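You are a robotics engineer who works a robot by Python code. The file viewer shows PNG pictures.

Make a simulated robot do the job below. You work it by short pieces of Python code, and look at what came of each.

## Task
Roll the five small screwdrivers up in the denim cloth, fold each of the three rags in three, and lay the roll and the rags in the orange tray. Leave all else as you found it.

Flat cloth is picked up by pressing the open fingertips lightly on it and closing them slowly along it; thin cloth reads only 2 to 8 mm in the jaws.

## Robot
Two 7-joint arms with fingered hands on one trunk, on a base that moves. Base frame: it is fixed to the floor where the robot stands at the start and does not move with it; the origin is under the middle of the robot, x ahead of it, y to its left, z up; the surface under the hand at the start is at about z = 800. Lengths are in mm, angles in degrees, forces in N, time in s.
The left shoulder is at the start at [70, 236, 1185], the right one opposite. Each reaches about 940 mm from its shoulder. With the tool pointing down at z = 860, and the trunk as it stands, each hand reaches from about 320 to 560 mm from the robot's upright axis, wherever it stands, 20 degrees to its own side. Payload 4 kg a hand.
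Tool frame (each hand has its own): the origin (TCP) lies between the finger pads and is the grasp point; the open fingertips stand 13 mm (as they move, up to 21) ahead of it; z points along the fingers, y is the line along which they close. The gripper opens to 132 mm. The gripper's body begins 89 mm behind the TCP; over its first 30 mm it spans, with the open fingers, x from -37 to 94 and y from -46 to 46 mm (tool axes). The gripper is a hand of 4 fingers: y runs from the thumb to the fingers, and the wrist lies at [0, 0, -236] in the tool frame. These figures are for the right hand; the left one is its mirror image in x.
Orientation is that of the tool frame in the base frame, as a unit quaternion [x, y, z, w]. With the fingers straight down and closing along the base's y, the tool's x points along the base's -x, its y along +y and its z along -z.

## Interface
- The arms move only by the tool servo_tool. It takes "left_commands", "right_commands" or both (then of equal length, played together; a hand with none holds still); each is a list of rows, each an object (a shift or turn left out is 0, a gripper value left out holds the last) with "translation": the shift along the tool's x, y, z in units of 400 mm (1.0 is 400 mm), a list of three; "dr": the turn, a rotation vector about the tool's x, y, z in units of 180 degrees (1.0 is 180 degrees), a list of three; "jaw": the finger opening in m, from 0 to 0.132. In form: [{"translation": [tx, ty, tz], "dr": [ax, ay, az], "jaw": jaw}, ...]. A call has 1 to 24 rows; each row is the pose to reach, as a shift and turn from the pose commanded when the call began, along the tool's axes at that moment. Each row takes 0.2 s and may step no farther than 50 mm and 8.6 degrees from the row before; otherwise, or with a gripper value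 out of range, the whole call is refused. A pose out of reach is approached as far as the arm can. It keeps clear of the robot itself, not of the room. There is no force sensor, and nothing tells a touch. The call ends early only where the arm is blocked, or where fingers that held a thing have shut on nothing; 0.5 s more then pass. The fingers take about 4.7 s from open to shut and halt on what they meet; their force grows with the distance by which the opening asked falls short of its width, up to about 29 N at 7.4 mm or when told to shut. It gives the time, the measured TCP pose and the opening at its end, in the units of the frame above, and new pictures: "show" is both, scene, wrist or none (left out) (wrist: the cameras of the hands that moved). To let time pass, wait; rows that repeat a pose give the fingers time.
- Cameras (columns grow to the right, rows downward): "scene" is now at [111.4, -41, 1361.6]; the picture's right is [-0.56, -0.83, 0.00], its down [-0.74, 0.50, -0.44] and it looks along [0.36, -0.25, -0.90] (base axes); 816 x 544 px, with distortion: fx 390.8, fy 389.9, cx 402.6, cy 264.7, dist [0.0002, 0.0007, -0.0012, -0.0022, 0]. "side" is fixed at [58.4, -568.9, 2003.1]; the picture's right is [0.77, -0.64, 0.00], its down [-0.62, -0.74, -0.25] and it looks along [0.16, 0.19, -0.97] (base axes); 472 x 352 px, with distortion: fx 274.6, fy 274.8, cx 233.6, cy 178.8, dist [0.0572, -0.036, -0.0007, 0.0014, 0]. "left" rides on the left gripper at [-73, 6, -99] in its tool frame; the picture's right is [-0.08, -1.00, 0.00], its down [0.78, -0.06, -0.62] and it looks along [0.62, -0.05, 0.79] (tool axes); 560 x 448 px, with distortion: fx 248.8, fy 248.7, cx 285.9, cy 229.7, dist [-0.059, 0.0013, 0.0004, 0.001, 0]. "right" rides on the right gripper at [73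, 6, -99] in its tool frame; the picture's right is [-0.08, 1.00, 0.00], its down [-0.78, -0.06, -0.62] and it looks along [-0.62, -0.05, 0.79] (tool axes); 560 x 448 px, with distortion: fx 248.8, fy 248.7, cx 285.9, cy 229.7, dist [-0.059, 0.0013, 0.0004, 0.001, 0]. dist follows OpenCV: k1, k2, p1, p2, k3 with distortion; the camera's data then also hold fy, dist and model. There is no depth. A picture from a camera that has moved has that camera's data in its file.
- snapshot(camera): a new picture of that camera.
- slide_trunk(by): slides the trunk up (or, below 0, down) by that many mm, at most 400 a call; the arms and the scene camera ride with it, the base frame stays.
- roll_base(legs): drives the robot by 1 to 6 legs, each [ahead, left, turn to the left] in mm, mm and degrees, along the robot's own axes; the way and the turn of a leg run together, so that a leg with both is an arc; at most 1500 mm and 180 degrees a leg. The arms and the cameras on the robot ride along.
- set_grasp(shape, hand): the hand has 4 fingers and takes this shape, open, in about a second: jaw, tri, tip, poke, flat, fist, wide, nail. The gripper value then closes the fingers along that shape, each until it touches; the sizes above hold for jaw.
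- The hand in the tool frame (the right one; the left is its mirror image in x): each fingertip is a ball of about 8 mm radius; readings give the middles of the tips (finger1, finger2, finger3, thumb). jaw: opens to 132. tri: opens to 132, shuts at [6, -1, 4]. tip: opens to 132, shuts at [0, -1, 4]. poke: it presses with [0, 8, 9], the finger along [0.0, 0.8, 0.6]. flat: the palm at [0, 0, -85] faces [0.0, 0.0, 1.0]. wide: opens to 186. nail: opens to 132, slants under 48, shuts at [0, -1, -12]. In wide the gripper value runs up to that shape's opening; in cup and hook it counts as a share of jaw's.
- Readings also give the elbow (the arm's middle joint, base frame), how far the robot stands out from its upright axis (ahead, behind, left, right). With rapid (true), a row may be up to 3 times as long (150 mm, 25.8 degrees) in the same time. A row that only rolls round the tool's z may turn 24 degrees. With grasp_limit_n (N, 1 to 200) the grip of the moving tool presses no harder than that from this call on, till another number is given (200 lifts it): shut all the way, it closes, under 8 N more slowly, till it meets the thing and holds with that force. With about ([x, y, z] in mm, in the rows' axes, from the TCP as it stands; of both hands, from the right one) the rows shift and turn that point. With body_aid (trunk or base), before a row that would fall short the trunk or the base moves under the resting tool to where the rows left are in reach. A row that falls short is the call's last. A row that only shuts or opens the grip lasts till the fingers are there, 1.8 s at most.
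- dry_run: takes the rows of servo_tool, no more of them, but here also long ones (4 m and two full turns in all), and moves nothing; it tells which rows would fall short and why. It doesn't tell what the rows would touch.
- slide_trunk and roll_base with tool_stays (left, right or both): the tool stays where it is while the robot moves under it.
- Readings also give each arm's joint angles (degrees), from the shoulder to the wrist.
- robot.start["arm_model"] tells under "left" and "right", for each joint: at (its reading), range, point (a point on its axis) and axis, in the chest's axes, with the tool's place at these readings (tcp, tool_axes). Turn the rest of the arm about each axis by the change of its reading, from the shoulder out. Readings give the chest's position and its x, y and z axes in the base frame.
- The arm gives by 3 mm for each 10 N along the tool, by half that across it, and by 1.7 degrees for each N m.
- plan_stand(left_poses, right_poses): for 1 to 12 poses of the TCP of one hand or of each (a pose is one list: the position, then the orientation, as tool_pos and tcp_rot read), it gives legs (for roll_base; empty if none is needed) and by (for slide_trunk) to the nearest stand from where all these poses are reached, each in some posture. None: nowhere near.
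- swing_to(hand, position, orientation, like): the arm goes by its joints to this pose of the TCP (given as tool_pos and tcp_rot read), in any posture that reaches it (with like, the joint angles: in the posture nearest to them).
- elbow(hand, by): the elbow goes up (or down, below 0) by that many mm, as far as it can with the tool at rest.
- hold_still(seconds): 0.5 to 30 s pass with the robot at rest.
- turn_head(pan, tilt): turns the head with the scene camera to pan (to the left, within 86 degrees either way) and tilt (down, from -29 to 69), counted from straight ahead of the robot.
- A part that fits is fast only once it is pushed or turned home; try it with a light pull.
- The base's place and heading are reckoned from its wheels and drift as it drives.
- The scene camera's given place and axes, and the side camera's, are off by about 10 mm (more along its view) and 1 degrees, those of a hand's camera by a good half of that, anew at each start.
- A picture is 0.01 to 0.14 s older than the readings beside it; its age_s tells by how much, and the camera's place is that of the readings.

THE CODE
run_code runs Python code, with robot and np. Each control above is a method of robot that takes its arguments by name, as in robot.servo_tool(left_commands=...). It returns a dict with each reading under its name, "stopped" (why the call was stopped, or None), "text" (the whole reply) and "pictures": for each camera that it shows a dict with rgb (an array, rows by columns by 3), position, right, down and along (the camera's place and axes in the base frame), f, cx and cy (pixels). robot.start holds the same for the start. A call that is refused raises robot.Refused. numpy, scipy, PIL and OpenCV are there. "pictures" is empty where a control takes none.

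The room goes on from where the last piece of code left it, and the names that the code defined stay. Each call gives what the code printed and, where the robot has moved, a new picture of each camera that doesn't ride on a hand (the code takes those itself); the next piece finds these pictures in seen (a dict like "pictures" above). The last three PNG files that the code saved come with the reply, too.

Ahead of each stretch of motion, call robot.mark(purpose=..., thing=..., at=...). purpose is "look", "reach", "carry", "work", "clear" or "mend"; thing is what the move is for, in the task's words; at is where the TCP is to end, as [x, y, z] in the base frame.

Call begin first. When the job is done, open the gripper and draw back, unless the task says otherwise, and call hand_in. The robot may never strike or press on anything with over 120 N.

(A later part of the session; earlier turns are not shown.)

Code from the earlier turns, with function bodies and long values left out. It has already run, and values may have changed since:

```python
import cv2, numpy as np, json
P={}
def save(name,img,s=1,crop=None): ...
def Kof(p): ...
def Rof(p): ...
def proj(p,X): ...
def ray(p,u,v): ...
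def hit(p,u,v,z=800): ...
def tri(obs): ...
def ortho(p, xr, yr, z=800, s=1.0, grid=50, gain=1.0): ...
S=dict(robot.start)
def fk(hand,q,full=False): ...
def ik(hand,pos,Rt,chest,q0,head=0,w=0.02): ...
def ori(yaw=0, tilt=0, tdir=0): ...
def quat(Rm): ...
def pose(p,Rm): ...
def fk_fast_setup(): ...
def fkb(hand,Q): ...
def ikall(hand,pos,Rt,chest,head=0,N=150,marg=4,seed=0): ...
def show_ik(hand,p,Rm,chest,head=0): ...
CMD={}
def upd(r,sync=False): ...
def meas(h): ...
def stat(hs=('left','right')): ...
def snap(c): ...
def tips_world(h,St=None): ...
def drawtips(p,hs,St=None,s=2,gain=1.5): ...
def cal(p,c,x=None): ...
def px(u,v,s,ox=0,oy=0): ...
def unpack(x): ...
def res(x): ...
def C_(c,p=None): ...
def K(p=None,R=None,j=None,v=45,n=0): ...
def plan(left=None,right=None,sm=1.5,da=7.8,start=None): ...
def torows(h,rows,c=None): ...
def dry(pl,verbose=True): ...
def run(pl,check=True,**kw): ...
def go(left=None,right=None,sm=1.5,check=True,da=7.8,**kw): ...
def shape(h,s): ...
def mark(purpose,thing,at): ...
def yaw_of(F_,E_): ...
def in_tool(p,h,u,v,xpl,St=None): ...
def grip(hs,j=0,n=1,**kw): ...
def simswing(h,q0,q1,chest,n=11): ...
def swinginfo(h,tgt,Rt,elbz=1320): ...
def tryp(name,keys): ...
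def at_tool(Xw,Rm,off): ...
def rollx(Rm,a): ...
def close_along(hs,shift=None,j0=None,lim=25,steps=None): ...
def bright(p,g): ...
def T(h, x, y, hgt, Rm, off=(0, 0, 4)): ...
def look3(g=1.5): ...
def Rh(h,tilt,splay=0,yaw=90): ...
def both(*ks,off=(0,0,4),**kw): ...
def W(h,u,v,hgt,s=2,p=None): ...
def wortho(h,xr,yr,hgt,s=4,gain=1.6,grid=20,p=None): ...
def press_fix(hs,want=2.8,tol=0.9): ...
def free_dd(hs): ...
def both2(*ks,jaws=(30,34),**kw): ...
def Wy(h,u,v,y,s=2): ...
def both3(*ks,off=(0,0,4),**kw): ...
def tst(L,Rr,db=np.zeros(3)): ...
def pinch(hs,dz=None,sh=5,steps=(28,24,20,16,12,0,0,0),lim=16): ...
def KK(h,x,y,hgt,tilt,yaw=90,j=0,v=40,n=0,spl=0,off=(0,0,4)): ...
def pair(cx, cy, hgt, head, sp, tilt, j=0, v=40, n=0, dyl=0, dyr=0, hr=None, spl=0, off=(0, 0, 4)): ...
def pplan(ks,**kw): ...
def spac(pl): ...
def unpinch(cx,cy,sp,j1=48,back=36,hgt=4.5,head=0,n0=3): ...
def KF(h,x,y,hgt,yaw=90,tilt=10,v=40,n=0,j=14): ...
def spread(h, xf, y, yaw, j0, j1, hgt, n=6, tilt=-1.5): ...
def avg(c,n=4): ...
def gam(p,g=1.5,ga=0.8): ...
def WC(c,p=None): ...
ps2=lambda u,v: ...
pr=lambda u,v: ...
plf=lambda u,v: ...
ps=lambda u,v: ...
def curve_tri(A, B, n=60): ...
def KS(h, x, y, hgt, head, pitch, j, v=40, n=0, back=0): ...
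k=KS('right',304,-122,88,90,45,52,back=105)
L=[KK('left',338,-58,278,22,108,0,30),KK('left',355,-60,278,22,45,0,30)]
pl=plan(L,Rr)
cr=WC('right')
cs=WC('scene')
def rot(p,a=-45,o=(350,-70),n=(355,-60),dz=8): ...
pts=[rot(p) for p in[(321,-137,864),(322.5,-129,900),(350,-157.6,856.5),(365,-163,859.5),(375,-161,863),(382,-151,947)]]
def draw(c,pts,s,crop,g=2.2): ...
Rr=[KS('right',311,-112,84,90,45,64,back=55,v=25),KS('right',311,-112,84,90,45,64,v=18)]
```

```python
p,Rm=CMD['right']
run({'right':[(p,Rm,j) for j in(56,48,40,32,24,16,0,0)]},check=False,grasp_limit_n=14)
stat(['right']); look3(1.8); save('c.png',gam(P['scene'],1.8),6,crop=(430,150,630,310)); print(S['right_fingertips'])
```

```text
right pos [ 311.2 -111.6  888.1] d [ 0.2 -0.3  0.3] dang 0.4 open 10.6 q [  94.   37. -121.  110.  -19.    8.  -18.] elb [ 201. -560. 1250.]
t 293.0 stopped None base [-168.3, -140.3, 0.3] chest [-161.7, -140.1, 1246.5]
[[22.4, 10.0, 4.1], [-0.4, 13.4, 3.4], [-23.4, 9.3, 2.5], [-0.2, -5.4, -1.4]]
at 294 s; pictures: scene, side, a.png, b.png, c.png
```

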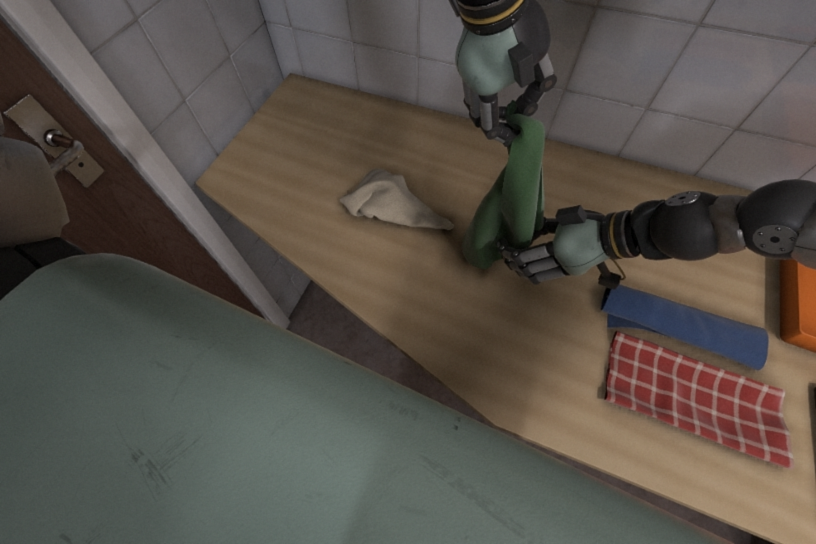

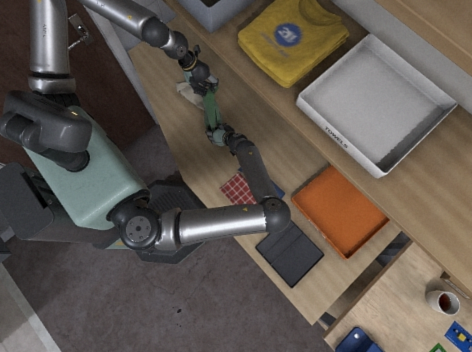

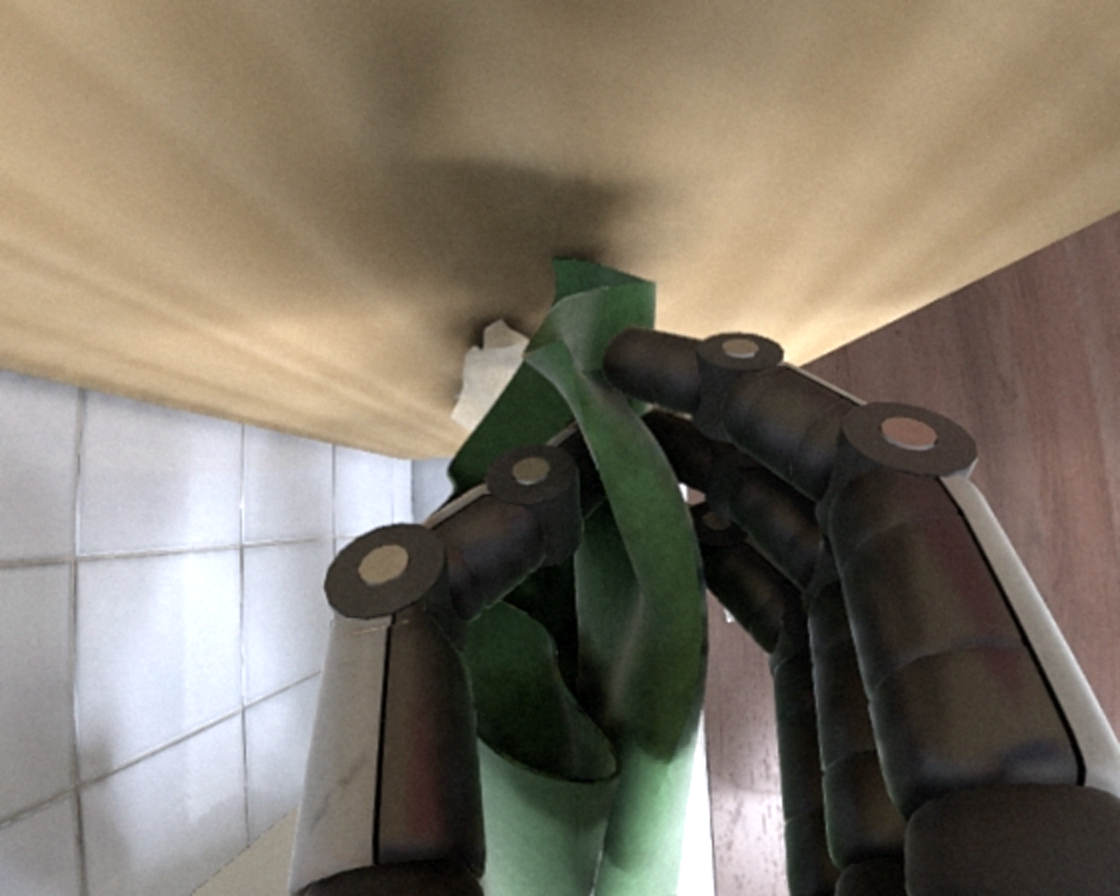

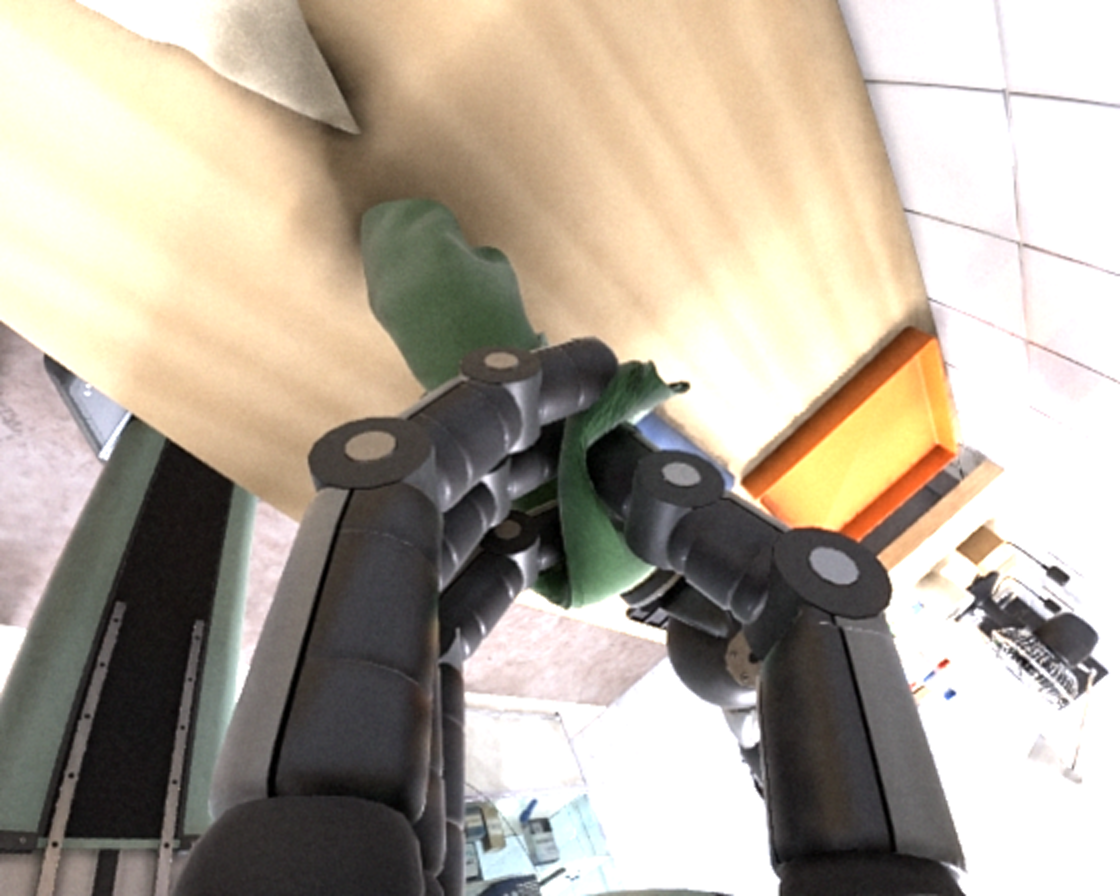

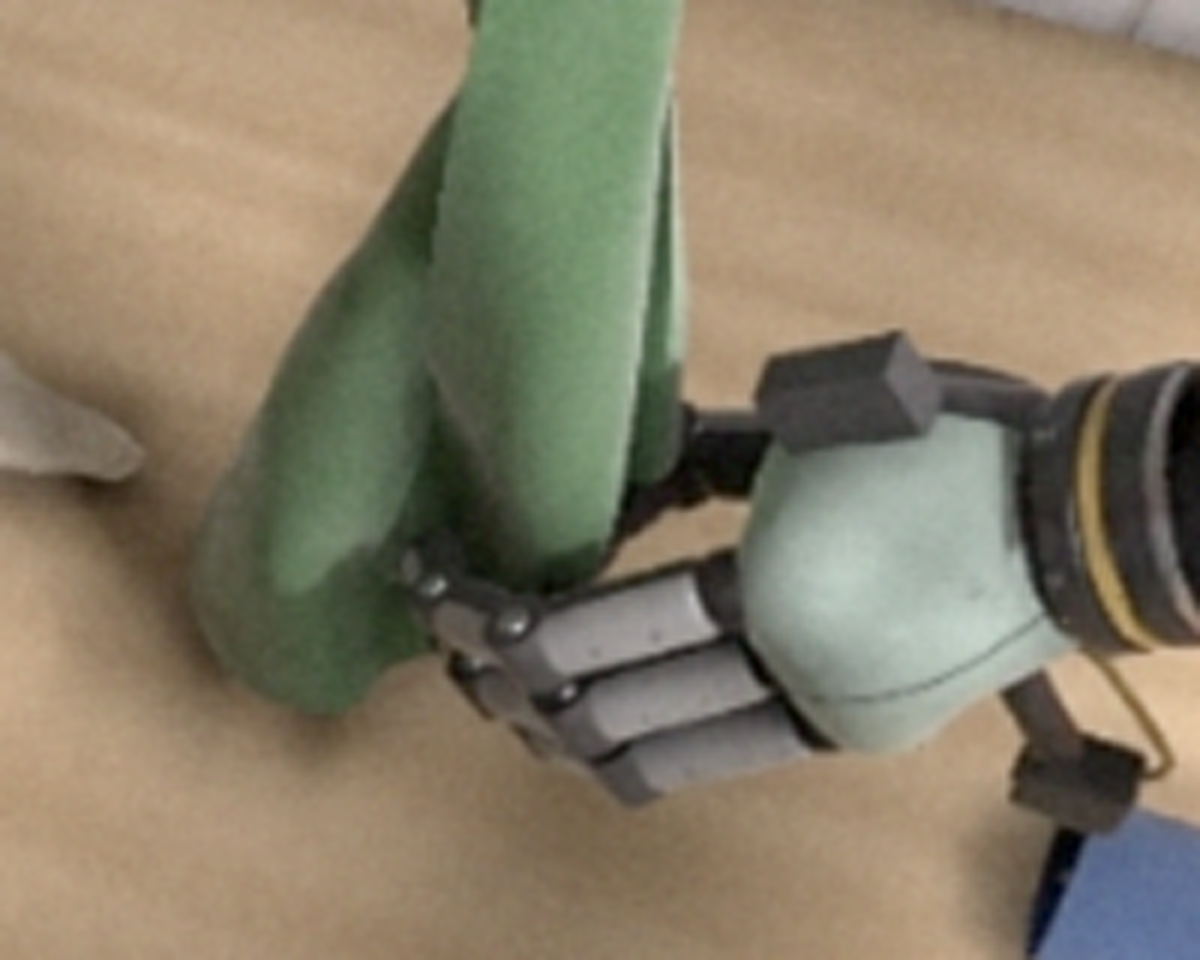

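```python
L=[KK('left',362,-48,255,24,68,0,30),KK('left',370,-42,218,25,90,0,30)]
Rr=[KK('right',342,-205,140,12,90,0,34,spl=25),KK('right',370,-252,218,25,90,0,34)]
pl=plan(L,Rr); print(spac(pl))
mark('work','green rag',Rr[-1]['p'])
try: run(pl)
except RuntimeError as e: print(e)
stat(); look3(1.7); save('c.png',gam(P['scene'],1.9),5,crop=(440,80,700,320))
```

```text
[203, 194, 191, 193, 193, 193, 197, 206, 210]
left pos [ 375.7  -46.5 1028.4] d [-0.3 -1.2 -0. ] dang 0.3 open 0.4 q [ 132.   19. -127.  120.  -55.   -1.    6.] elb [ 165.  184. 1458.]
right pos [ 368.5 -249.  1023.7] d [ 0.2 -0.5  1.1] dang 0.1 open 1.1 q [ 128.   25. -122.  123.  -61.   -4.    4.] elb [ 173. -496. 1433.]
t 295.8 stopped None base [-168.3, -140.3, 0.3] chest [-162.0, -140.3, 1246.2]
at 297 s; pictures: scene, side, a.png, b.png, c.png
```

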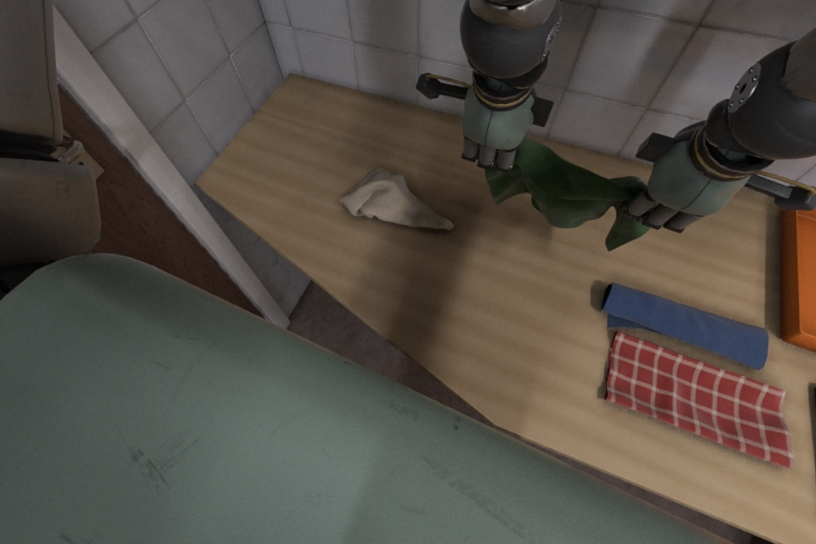

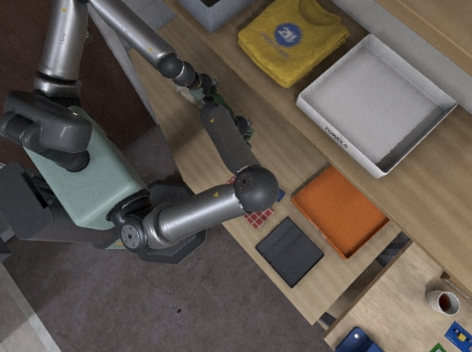

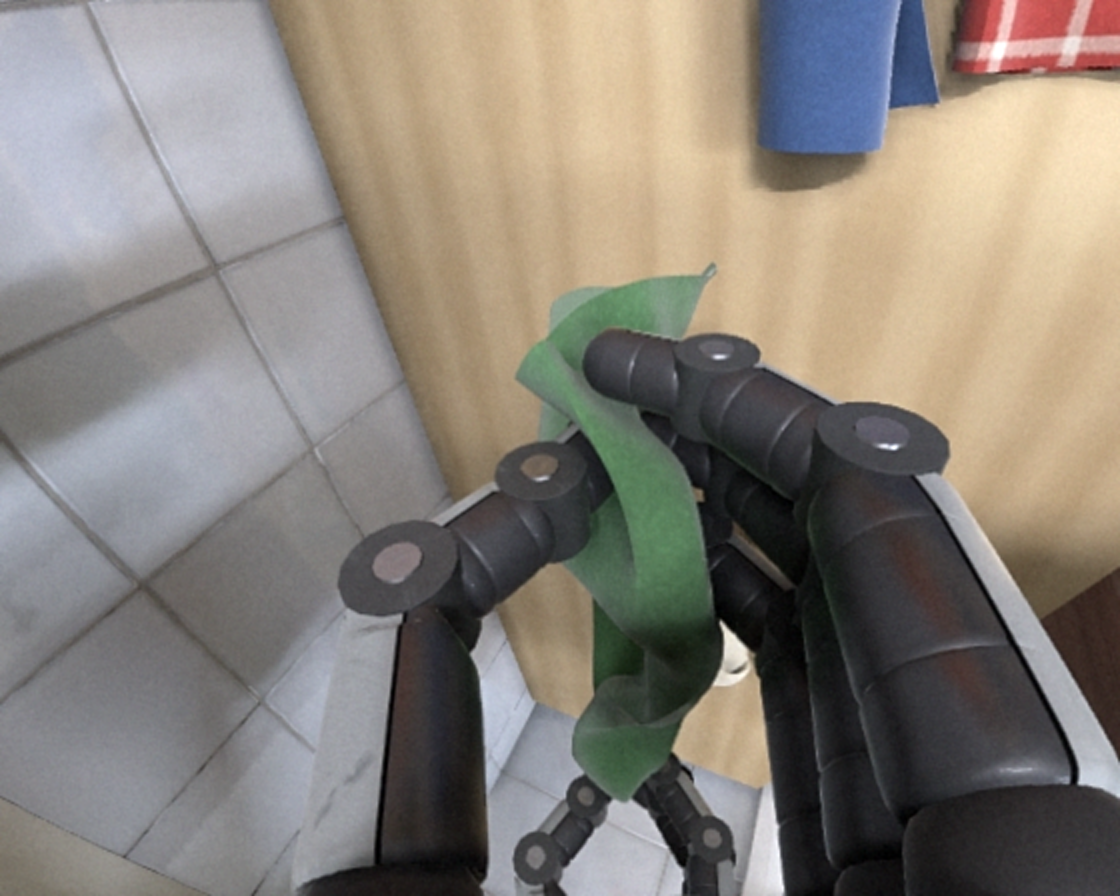

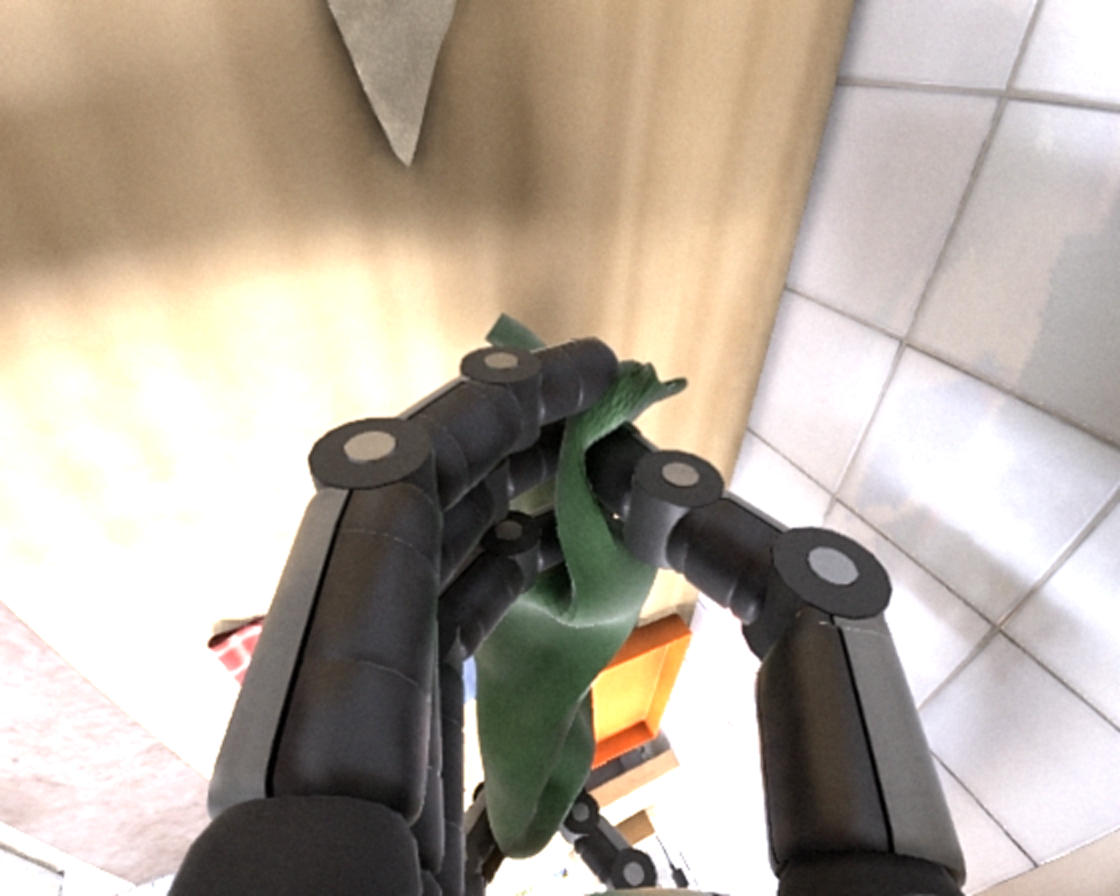

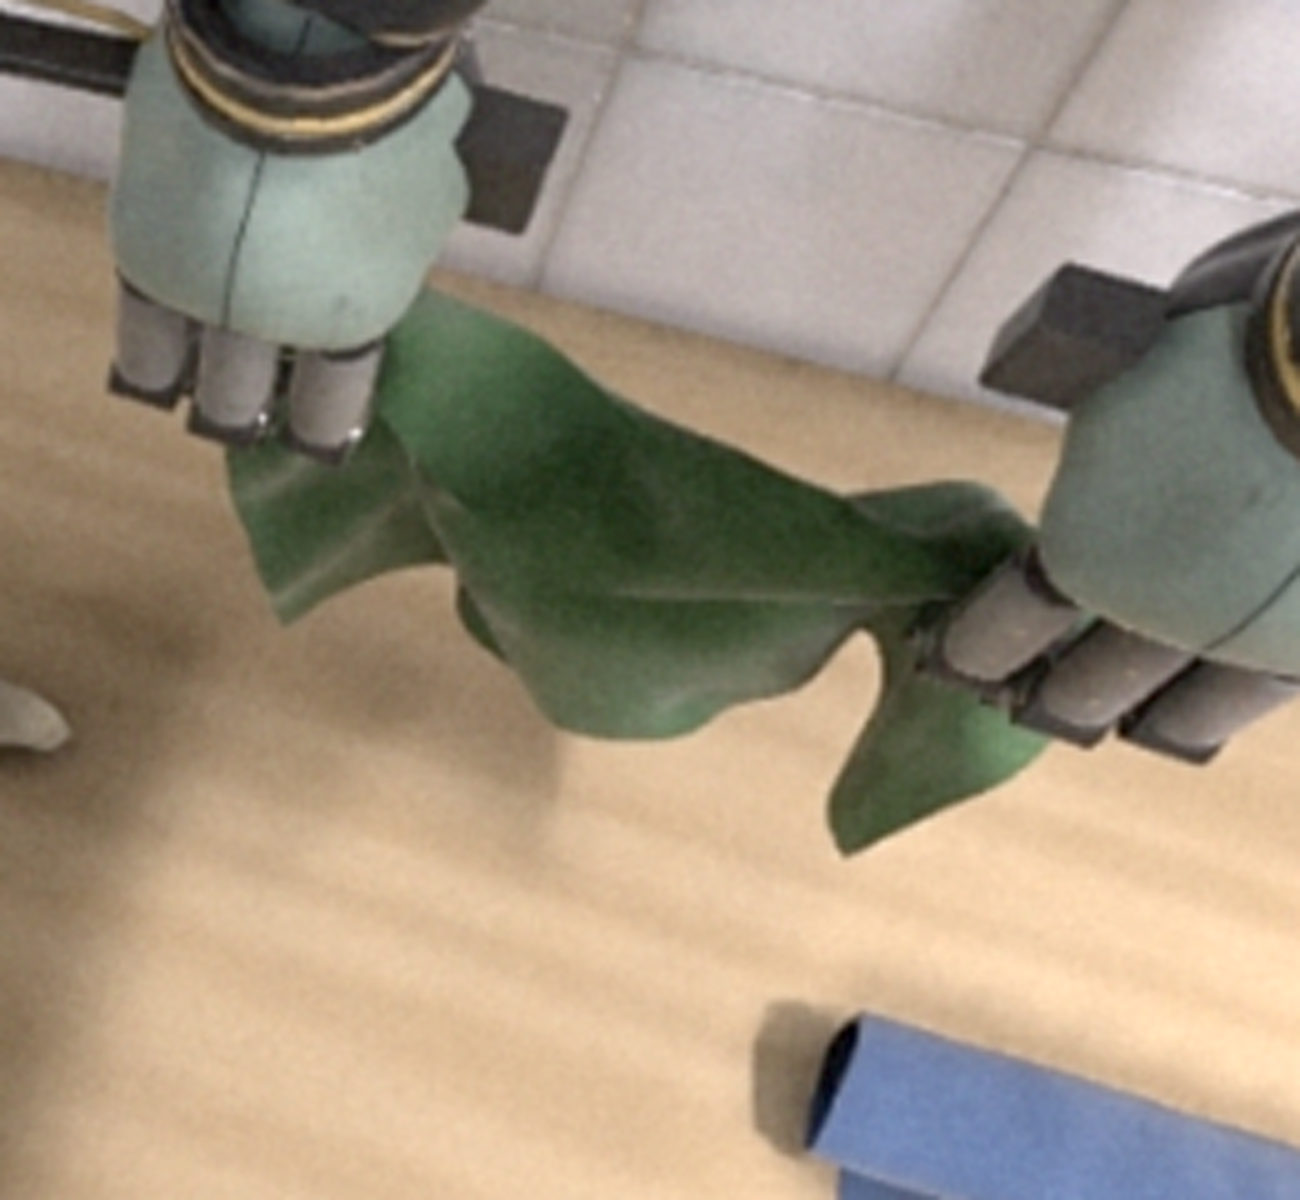

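```python
for c in('left','right','scene'): avg(c,5)
cr=WC('right'); cl=WC('left'); cs=WC('scene')
sc=lambda u,v:(cs,*px(u,v,5,2200,400))
print(tri([sc(285,625),(cl,*px(503,315,2))]),tri([sc(285,625),(cl,*px(487,340,2))]),tri([sc(845,855),(cr,*px(715,265,2))]))
save('a.png',gam(P['right'],2.2),4,crop=(230,120,400,420))
save('b.png',gam(P['left'],2.0),4,crop=(210,140,380,440))
save('c.png',gam(P['scene'],2.8),7,crop=(470,125,665,260))
```

```text
(array([393.3, -65. , 883.7]), array([2.6, 2.6])) (array([378.2, -67.2, 903.1]), array([1.7, 1.7])) (array([ 373. , -256. ,  892.5]), array([2.1, 2.1]))
at 297 s; pictures: a.png, b.png, c.png
```

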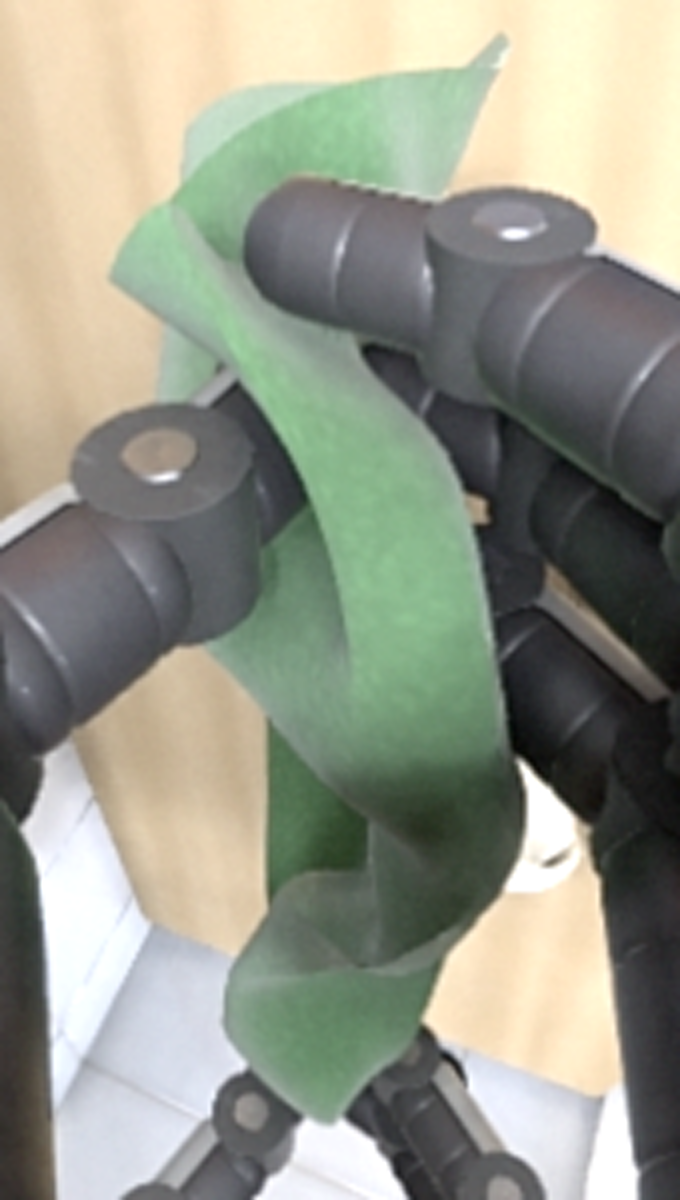

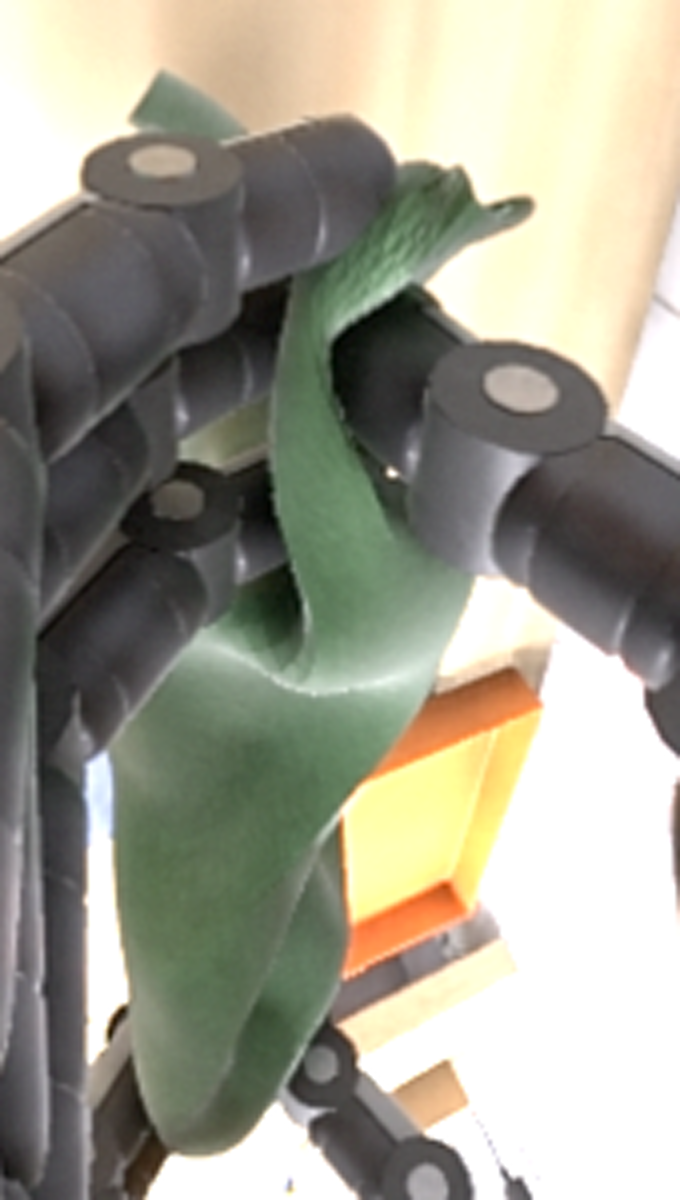

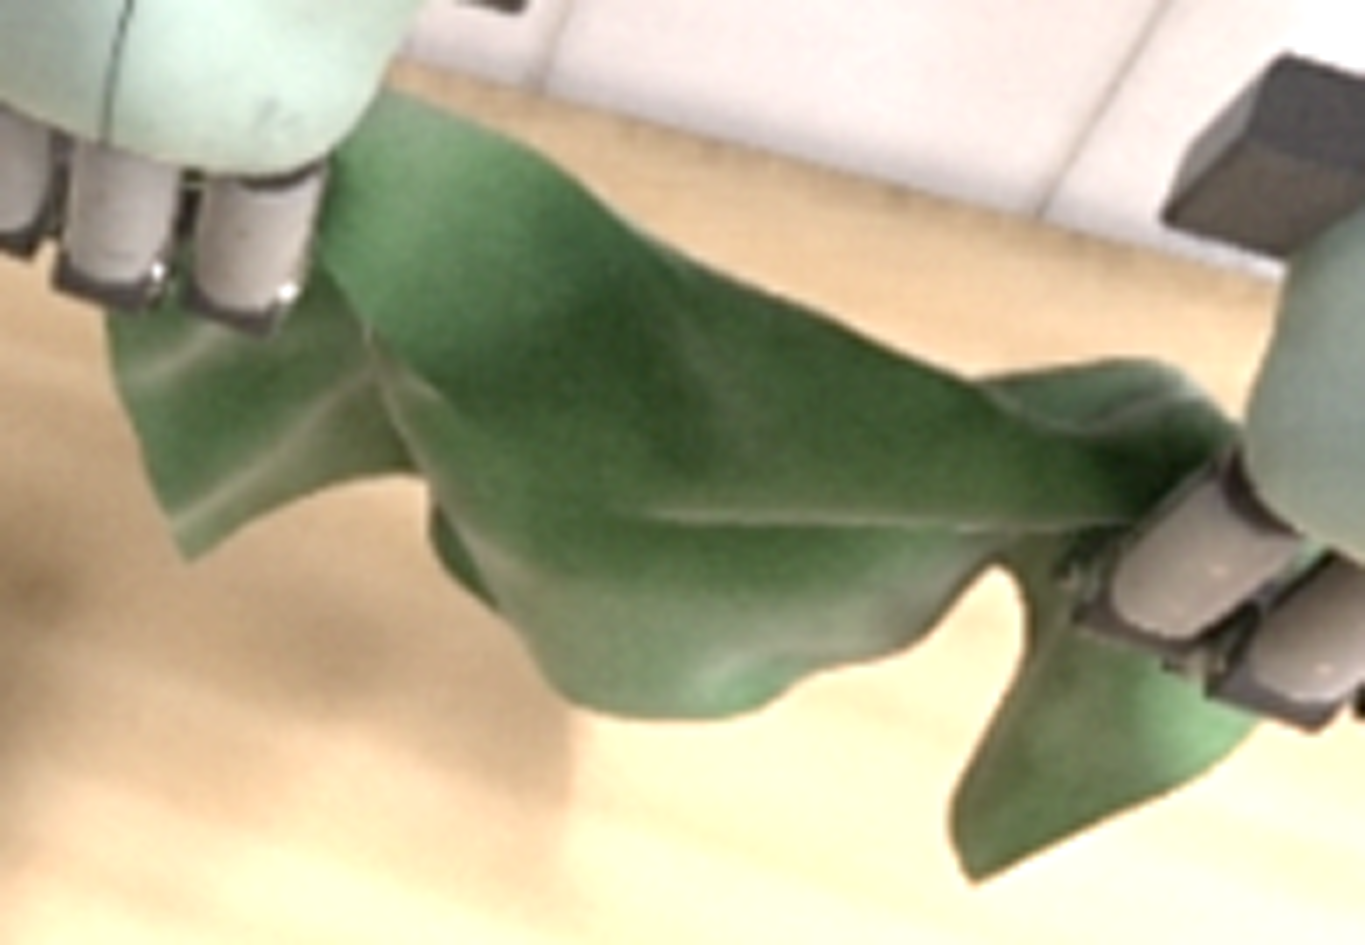

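```python
ks=[pair(372,-148,180,0,238,22,v=16)]
run(pplan(ks))
stat(); look3(1.7); save('c.png',gam(P['scene'],2.4),5,crop=(440,100,700,320))
```

```text
left pos [378.1 -33.1 990.7] d [-0.1 -0.8  0.2] dang 0.3 open 0.4 q [ 125.   21. -126.  118.  -57.   -3.    2.] elb [ 185.  200. 1424.]
right pos [ 370.7 -264.5  984.9] d [ 0.2 -1.   0.2] dang 0.1 open 0.0 q [ 124.   26. -126.  121.  -58.   -6.    0.] elb [ 184. -502. 1414.]
t 298.6 stopped None base [-168.3, -140.3, 0.3] chest [-161.7, -140.2, 1246.8]
at 299 s; pictures: scene, side, a.png, b.png, c.png
```

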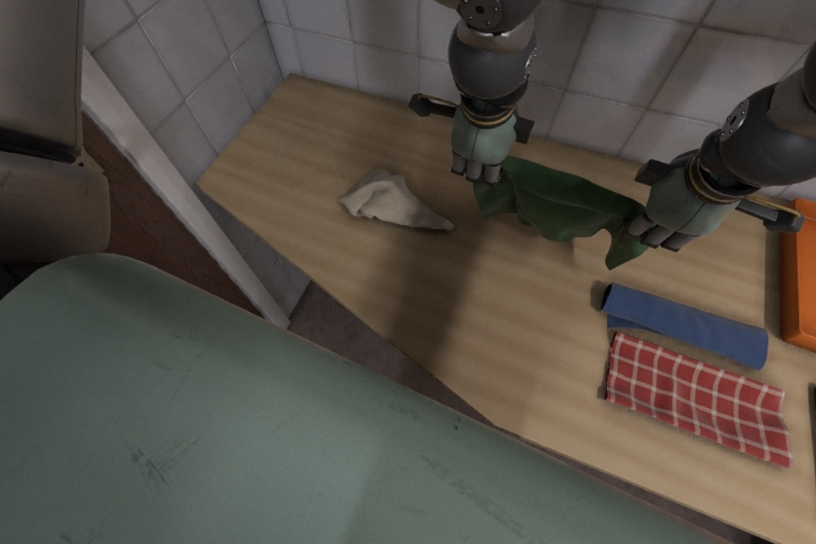

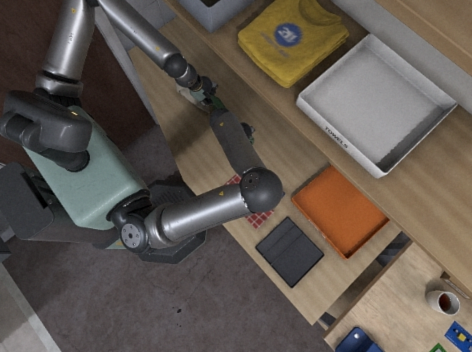

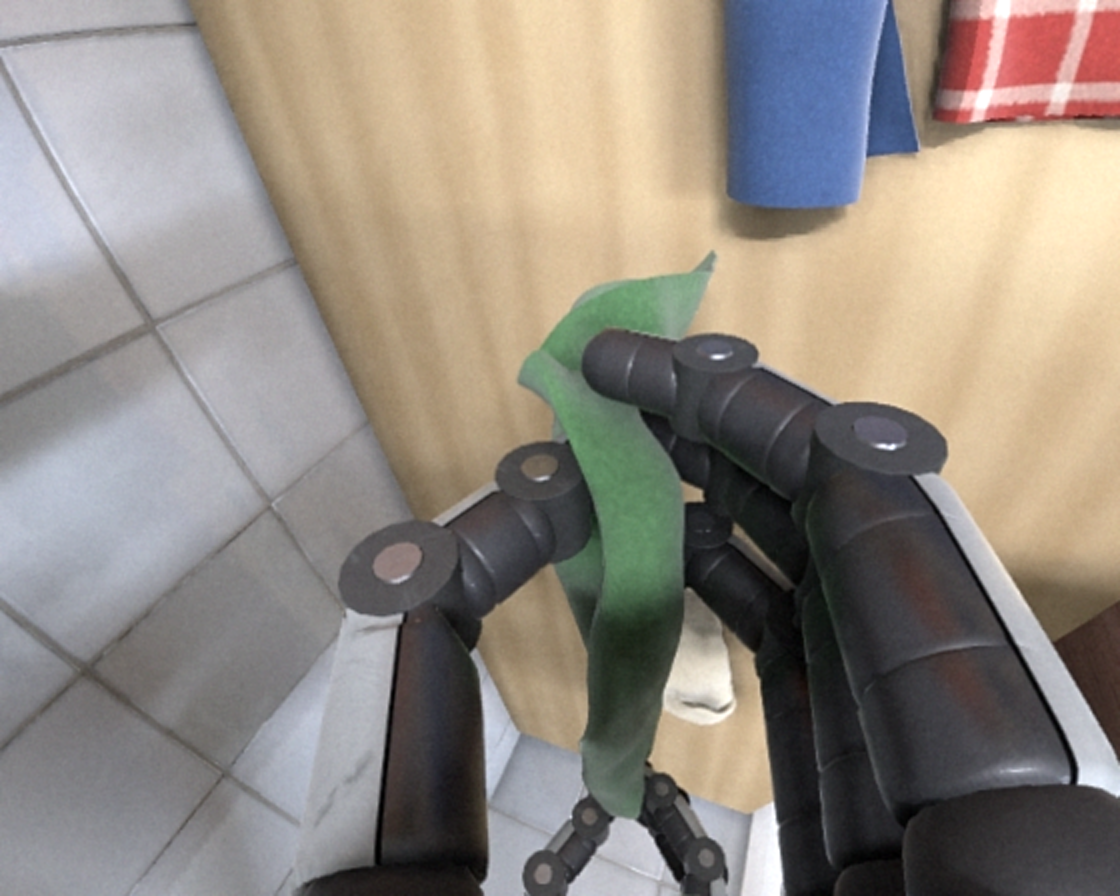

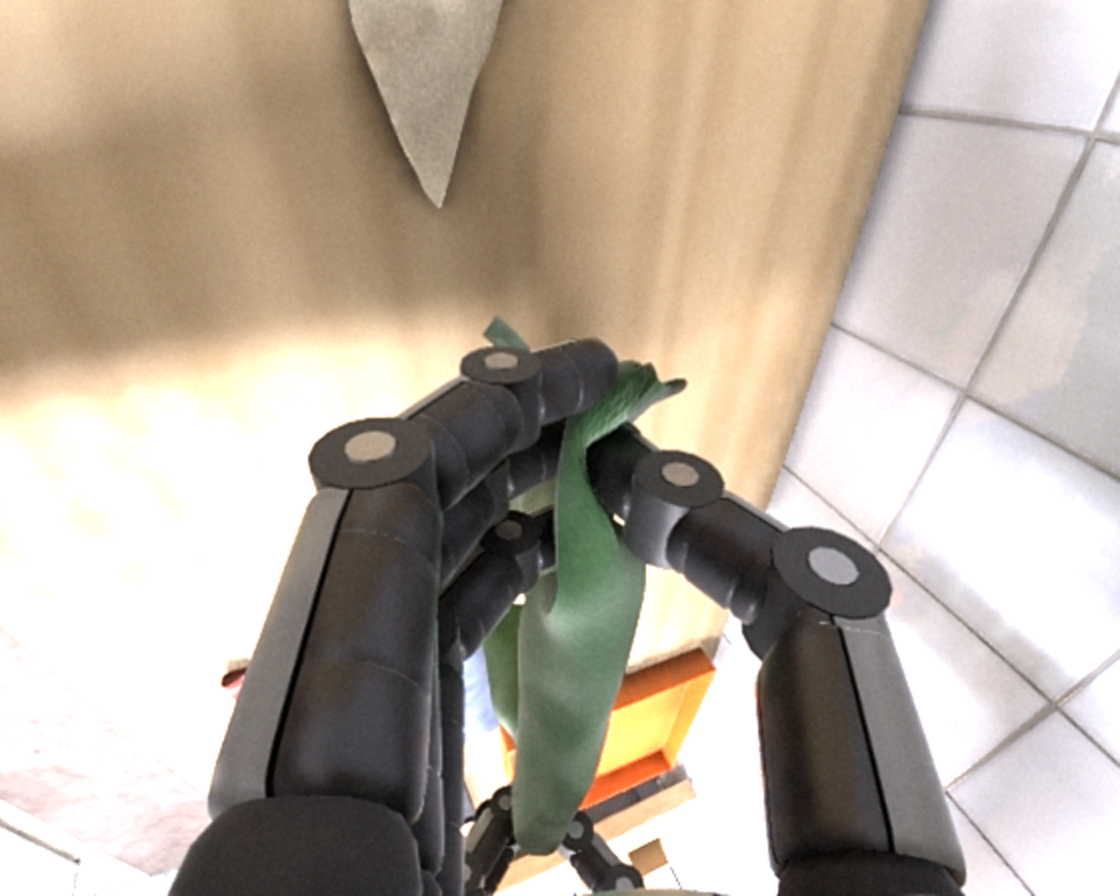

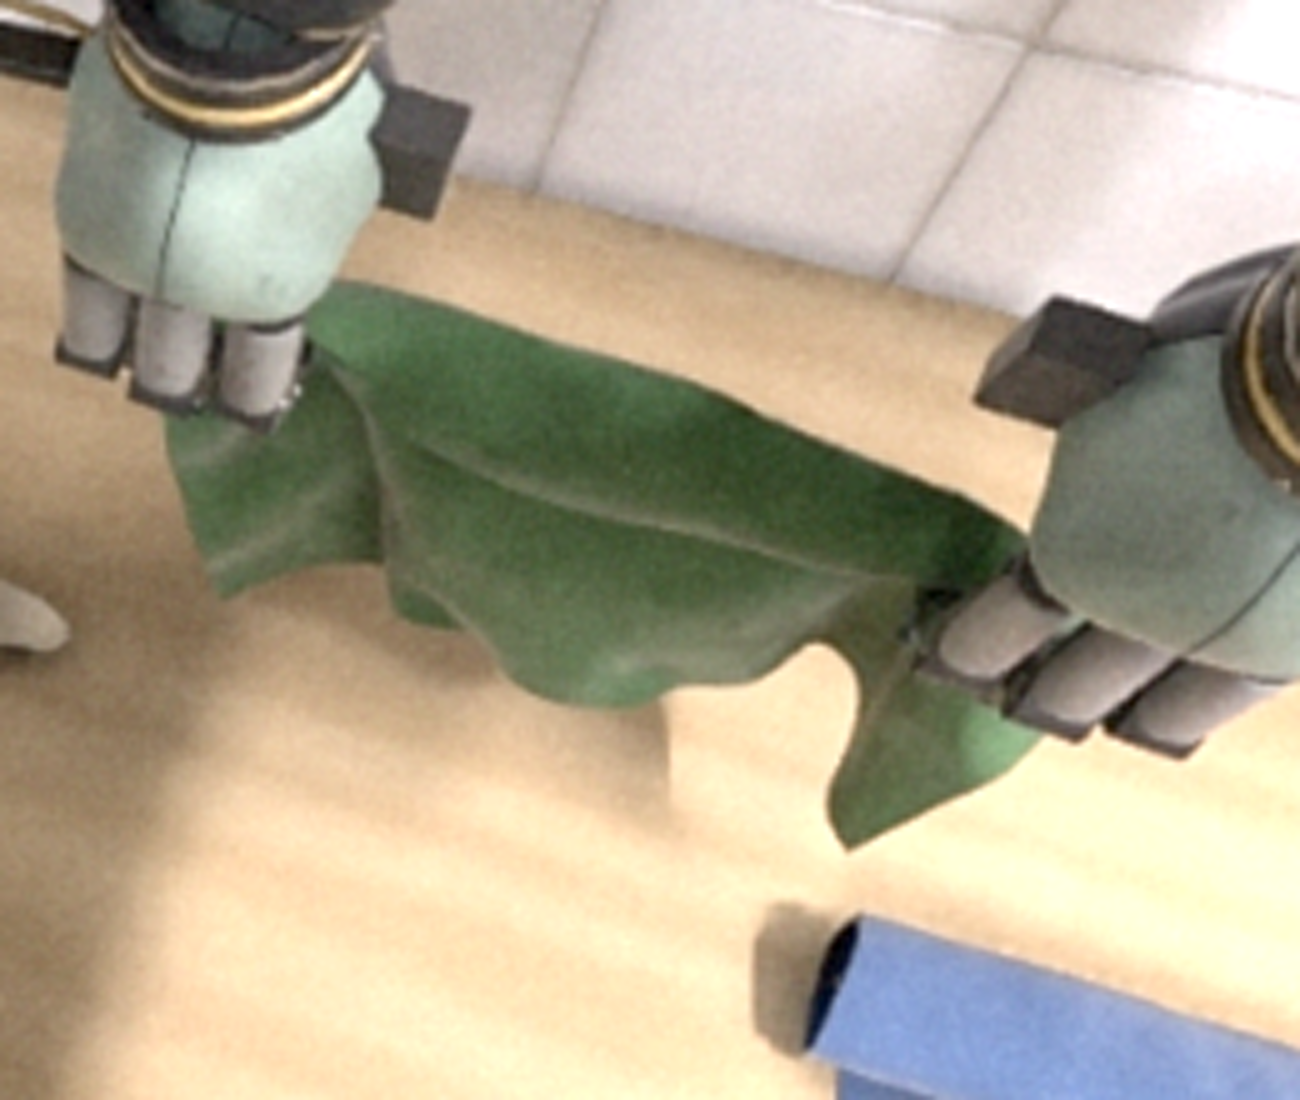

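```python
ks=[pair(345,-175,170,30,238,16,v=36),pair(322,-205,158,60,238,8,v=36),pair(310,-228,148,90,238,0,v=36)]
pl=pplan(ks); print(spac(pl),dry(pl))
ks2=[pair(310,-215,122,90,239,-6,v=22),pair(310,-135,48,90,240,-18,v=26),pair(310,-98,24,90,240,-22,v=20)]
pl2=pplan(ks+ks2); print(dry(pl2))
for k in ks[1:]+ks2[-1:]:
    for h,kk in zip(('left','right'),k): show_ik(h,kk['p'].round(),kk['R'],S['chest position'])
```

```text
[235, 231, 230, 232, 234, 232, 230, 232, 235, 233, 230, 232, 236, 238] True
DRY 22 right hand would fall short: row 20, 21, 22 (row 20: joint 2, 5 at its end (1 is at the shoulder); short by 21.0 mm and 2.0 degrees; no clear posture reaches the last pose from here; it does with the base 0.0 mm ahead and 100.0 to the left and the trunk moved by -150.0; it does with the tool turned by [30.0, 0.0, 0.0] degrees about the base axes; with body_aid the robot looks for a place from which the rows are in reach)
left fingertips at the last pose, as now bent (base frame): [[175.0, -105.0, 832.0], [198.0, -114.0, 833.0], [221.0, -104.0, 833.0], [198.0, -96.0, 832.0]]
right fingertips at the last pose, as now bent (base frame): [[453.0, -97.0, 828.0], [430.0, -109.0, 829.0], [407.0, -97.0, 828.0], [430.0, -91.0, 827.0]]
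False
left [ 226. -149.  969.] 20 margin 22 [ 123.   -1. -115.  116.  -62.   18.   83.] elb [ 203.   63. 1423.] elb z 1356..1509
right [ 425. -261.  963.] 27 margin 25 [ 113.   25. -122.   92.  -59.   19.  -82.] elb [ 211. -496. 1360.] elb z 1281..1420
left [ 199. -231.  959.] 20 margin 17 [ 112.   -5. -105.  108.  -67.   16.  113.] elb [ 226.   38. 1369.] elb z 1315..1476
right [ 429. -224.  953.] 19 margin 20 [ 111.   12. -124.   81.  -64.   25. -111.] elb [ 232. -419. 1358.] elb z 1306..1409
left [ 198. -100.  835.] 31 margin 19 [ 69.  40. -91. 125. -64. -18.  77.] elb [ 172.  298. 1146.] elb z 1073..1335
right [430. -93. 829.] NONE 3
at 299 s; pictures: scene, side
```

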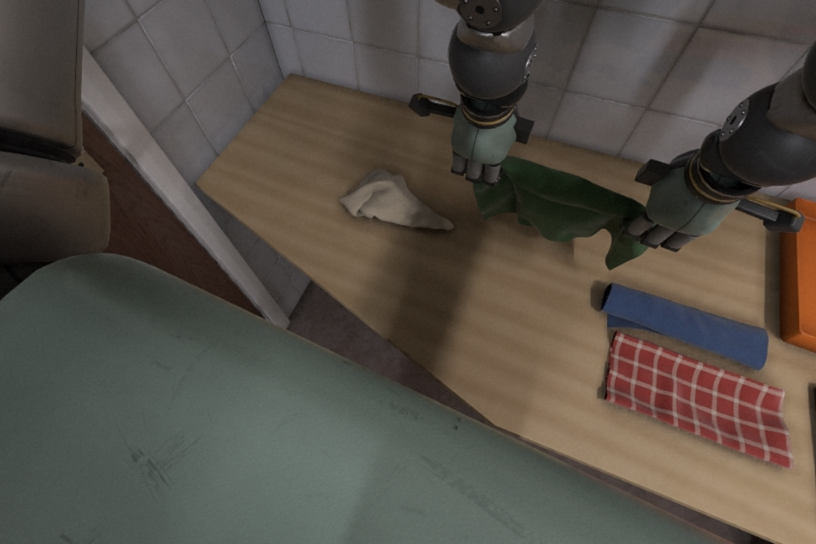

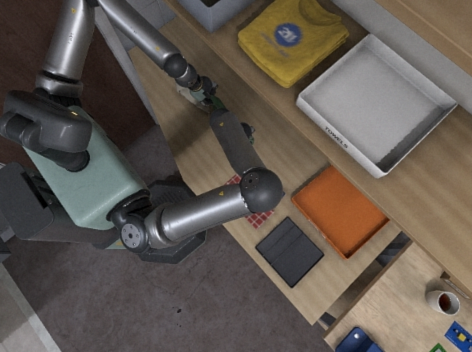

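```python
def pr2(cx,cy,hgt,head,sp,tilt,sr,j=0,v=36,n=0,off=(0,0,4),tl=None):
    a=pair(cx,cy,hgt,head,sp,tilt if tl is None else tl,j,v,n,off=off); b=pair(cx,cy,hgt,head,sp,tilt,j,v,n,spl=sr,off=off); return (a[0],b[1])
ks=[pr2(345,-175,168,30,238,16,-4),pr2(320,-205,155,60,238,9,-10),pr2(308,-228,144,90,238,2,-13)]
ks2=[pr2(308,-212,118,90,239,0,-12,v=22),pr2(308,-135,48,90,240,0,-5,v=26),pr2(308,-98,22,90,240,0,-2,v=20)]
pl=pplan(ks+ks2); print(spac(pl))
mark('work','green rag',ks2[-1][0]['p'])
run(pl)
stat(); look3(1.7); save('c.png', ortho(C_('scene'),(110,520),(-330,40),z=806,s=2.6,gain=1.9))
```

```text
[235, 231, 230, 233, 234, 230, 230, 233, 234, 230, 230, 233, 237, 238, 239, 239, 240, 240, 240, 240, 240]
left pos [ 195.1 -100.8  832.7] d [-0.6  0.5 -0.1] dang 0.3 open 0.4 q [ 101.   10. -121.  121.  -59.   -5.  106.] elb [ 246.  134. 1294.]
right pos [428.2 -94.9 827.2] d [ 0.3 -0.4  0.2] dang 0.3 open 0.0 q [  96.   -8. -126.   62.  -58.   19. -105.] elb [ 245. -300. 1261.]
t 304.4 stopped None base [-168.3, -140.3, 0.4] chest [-161.2, -139.4, 1245.5]
at 304 s; pictures: scene, side, a.png, b.png, c.png
```

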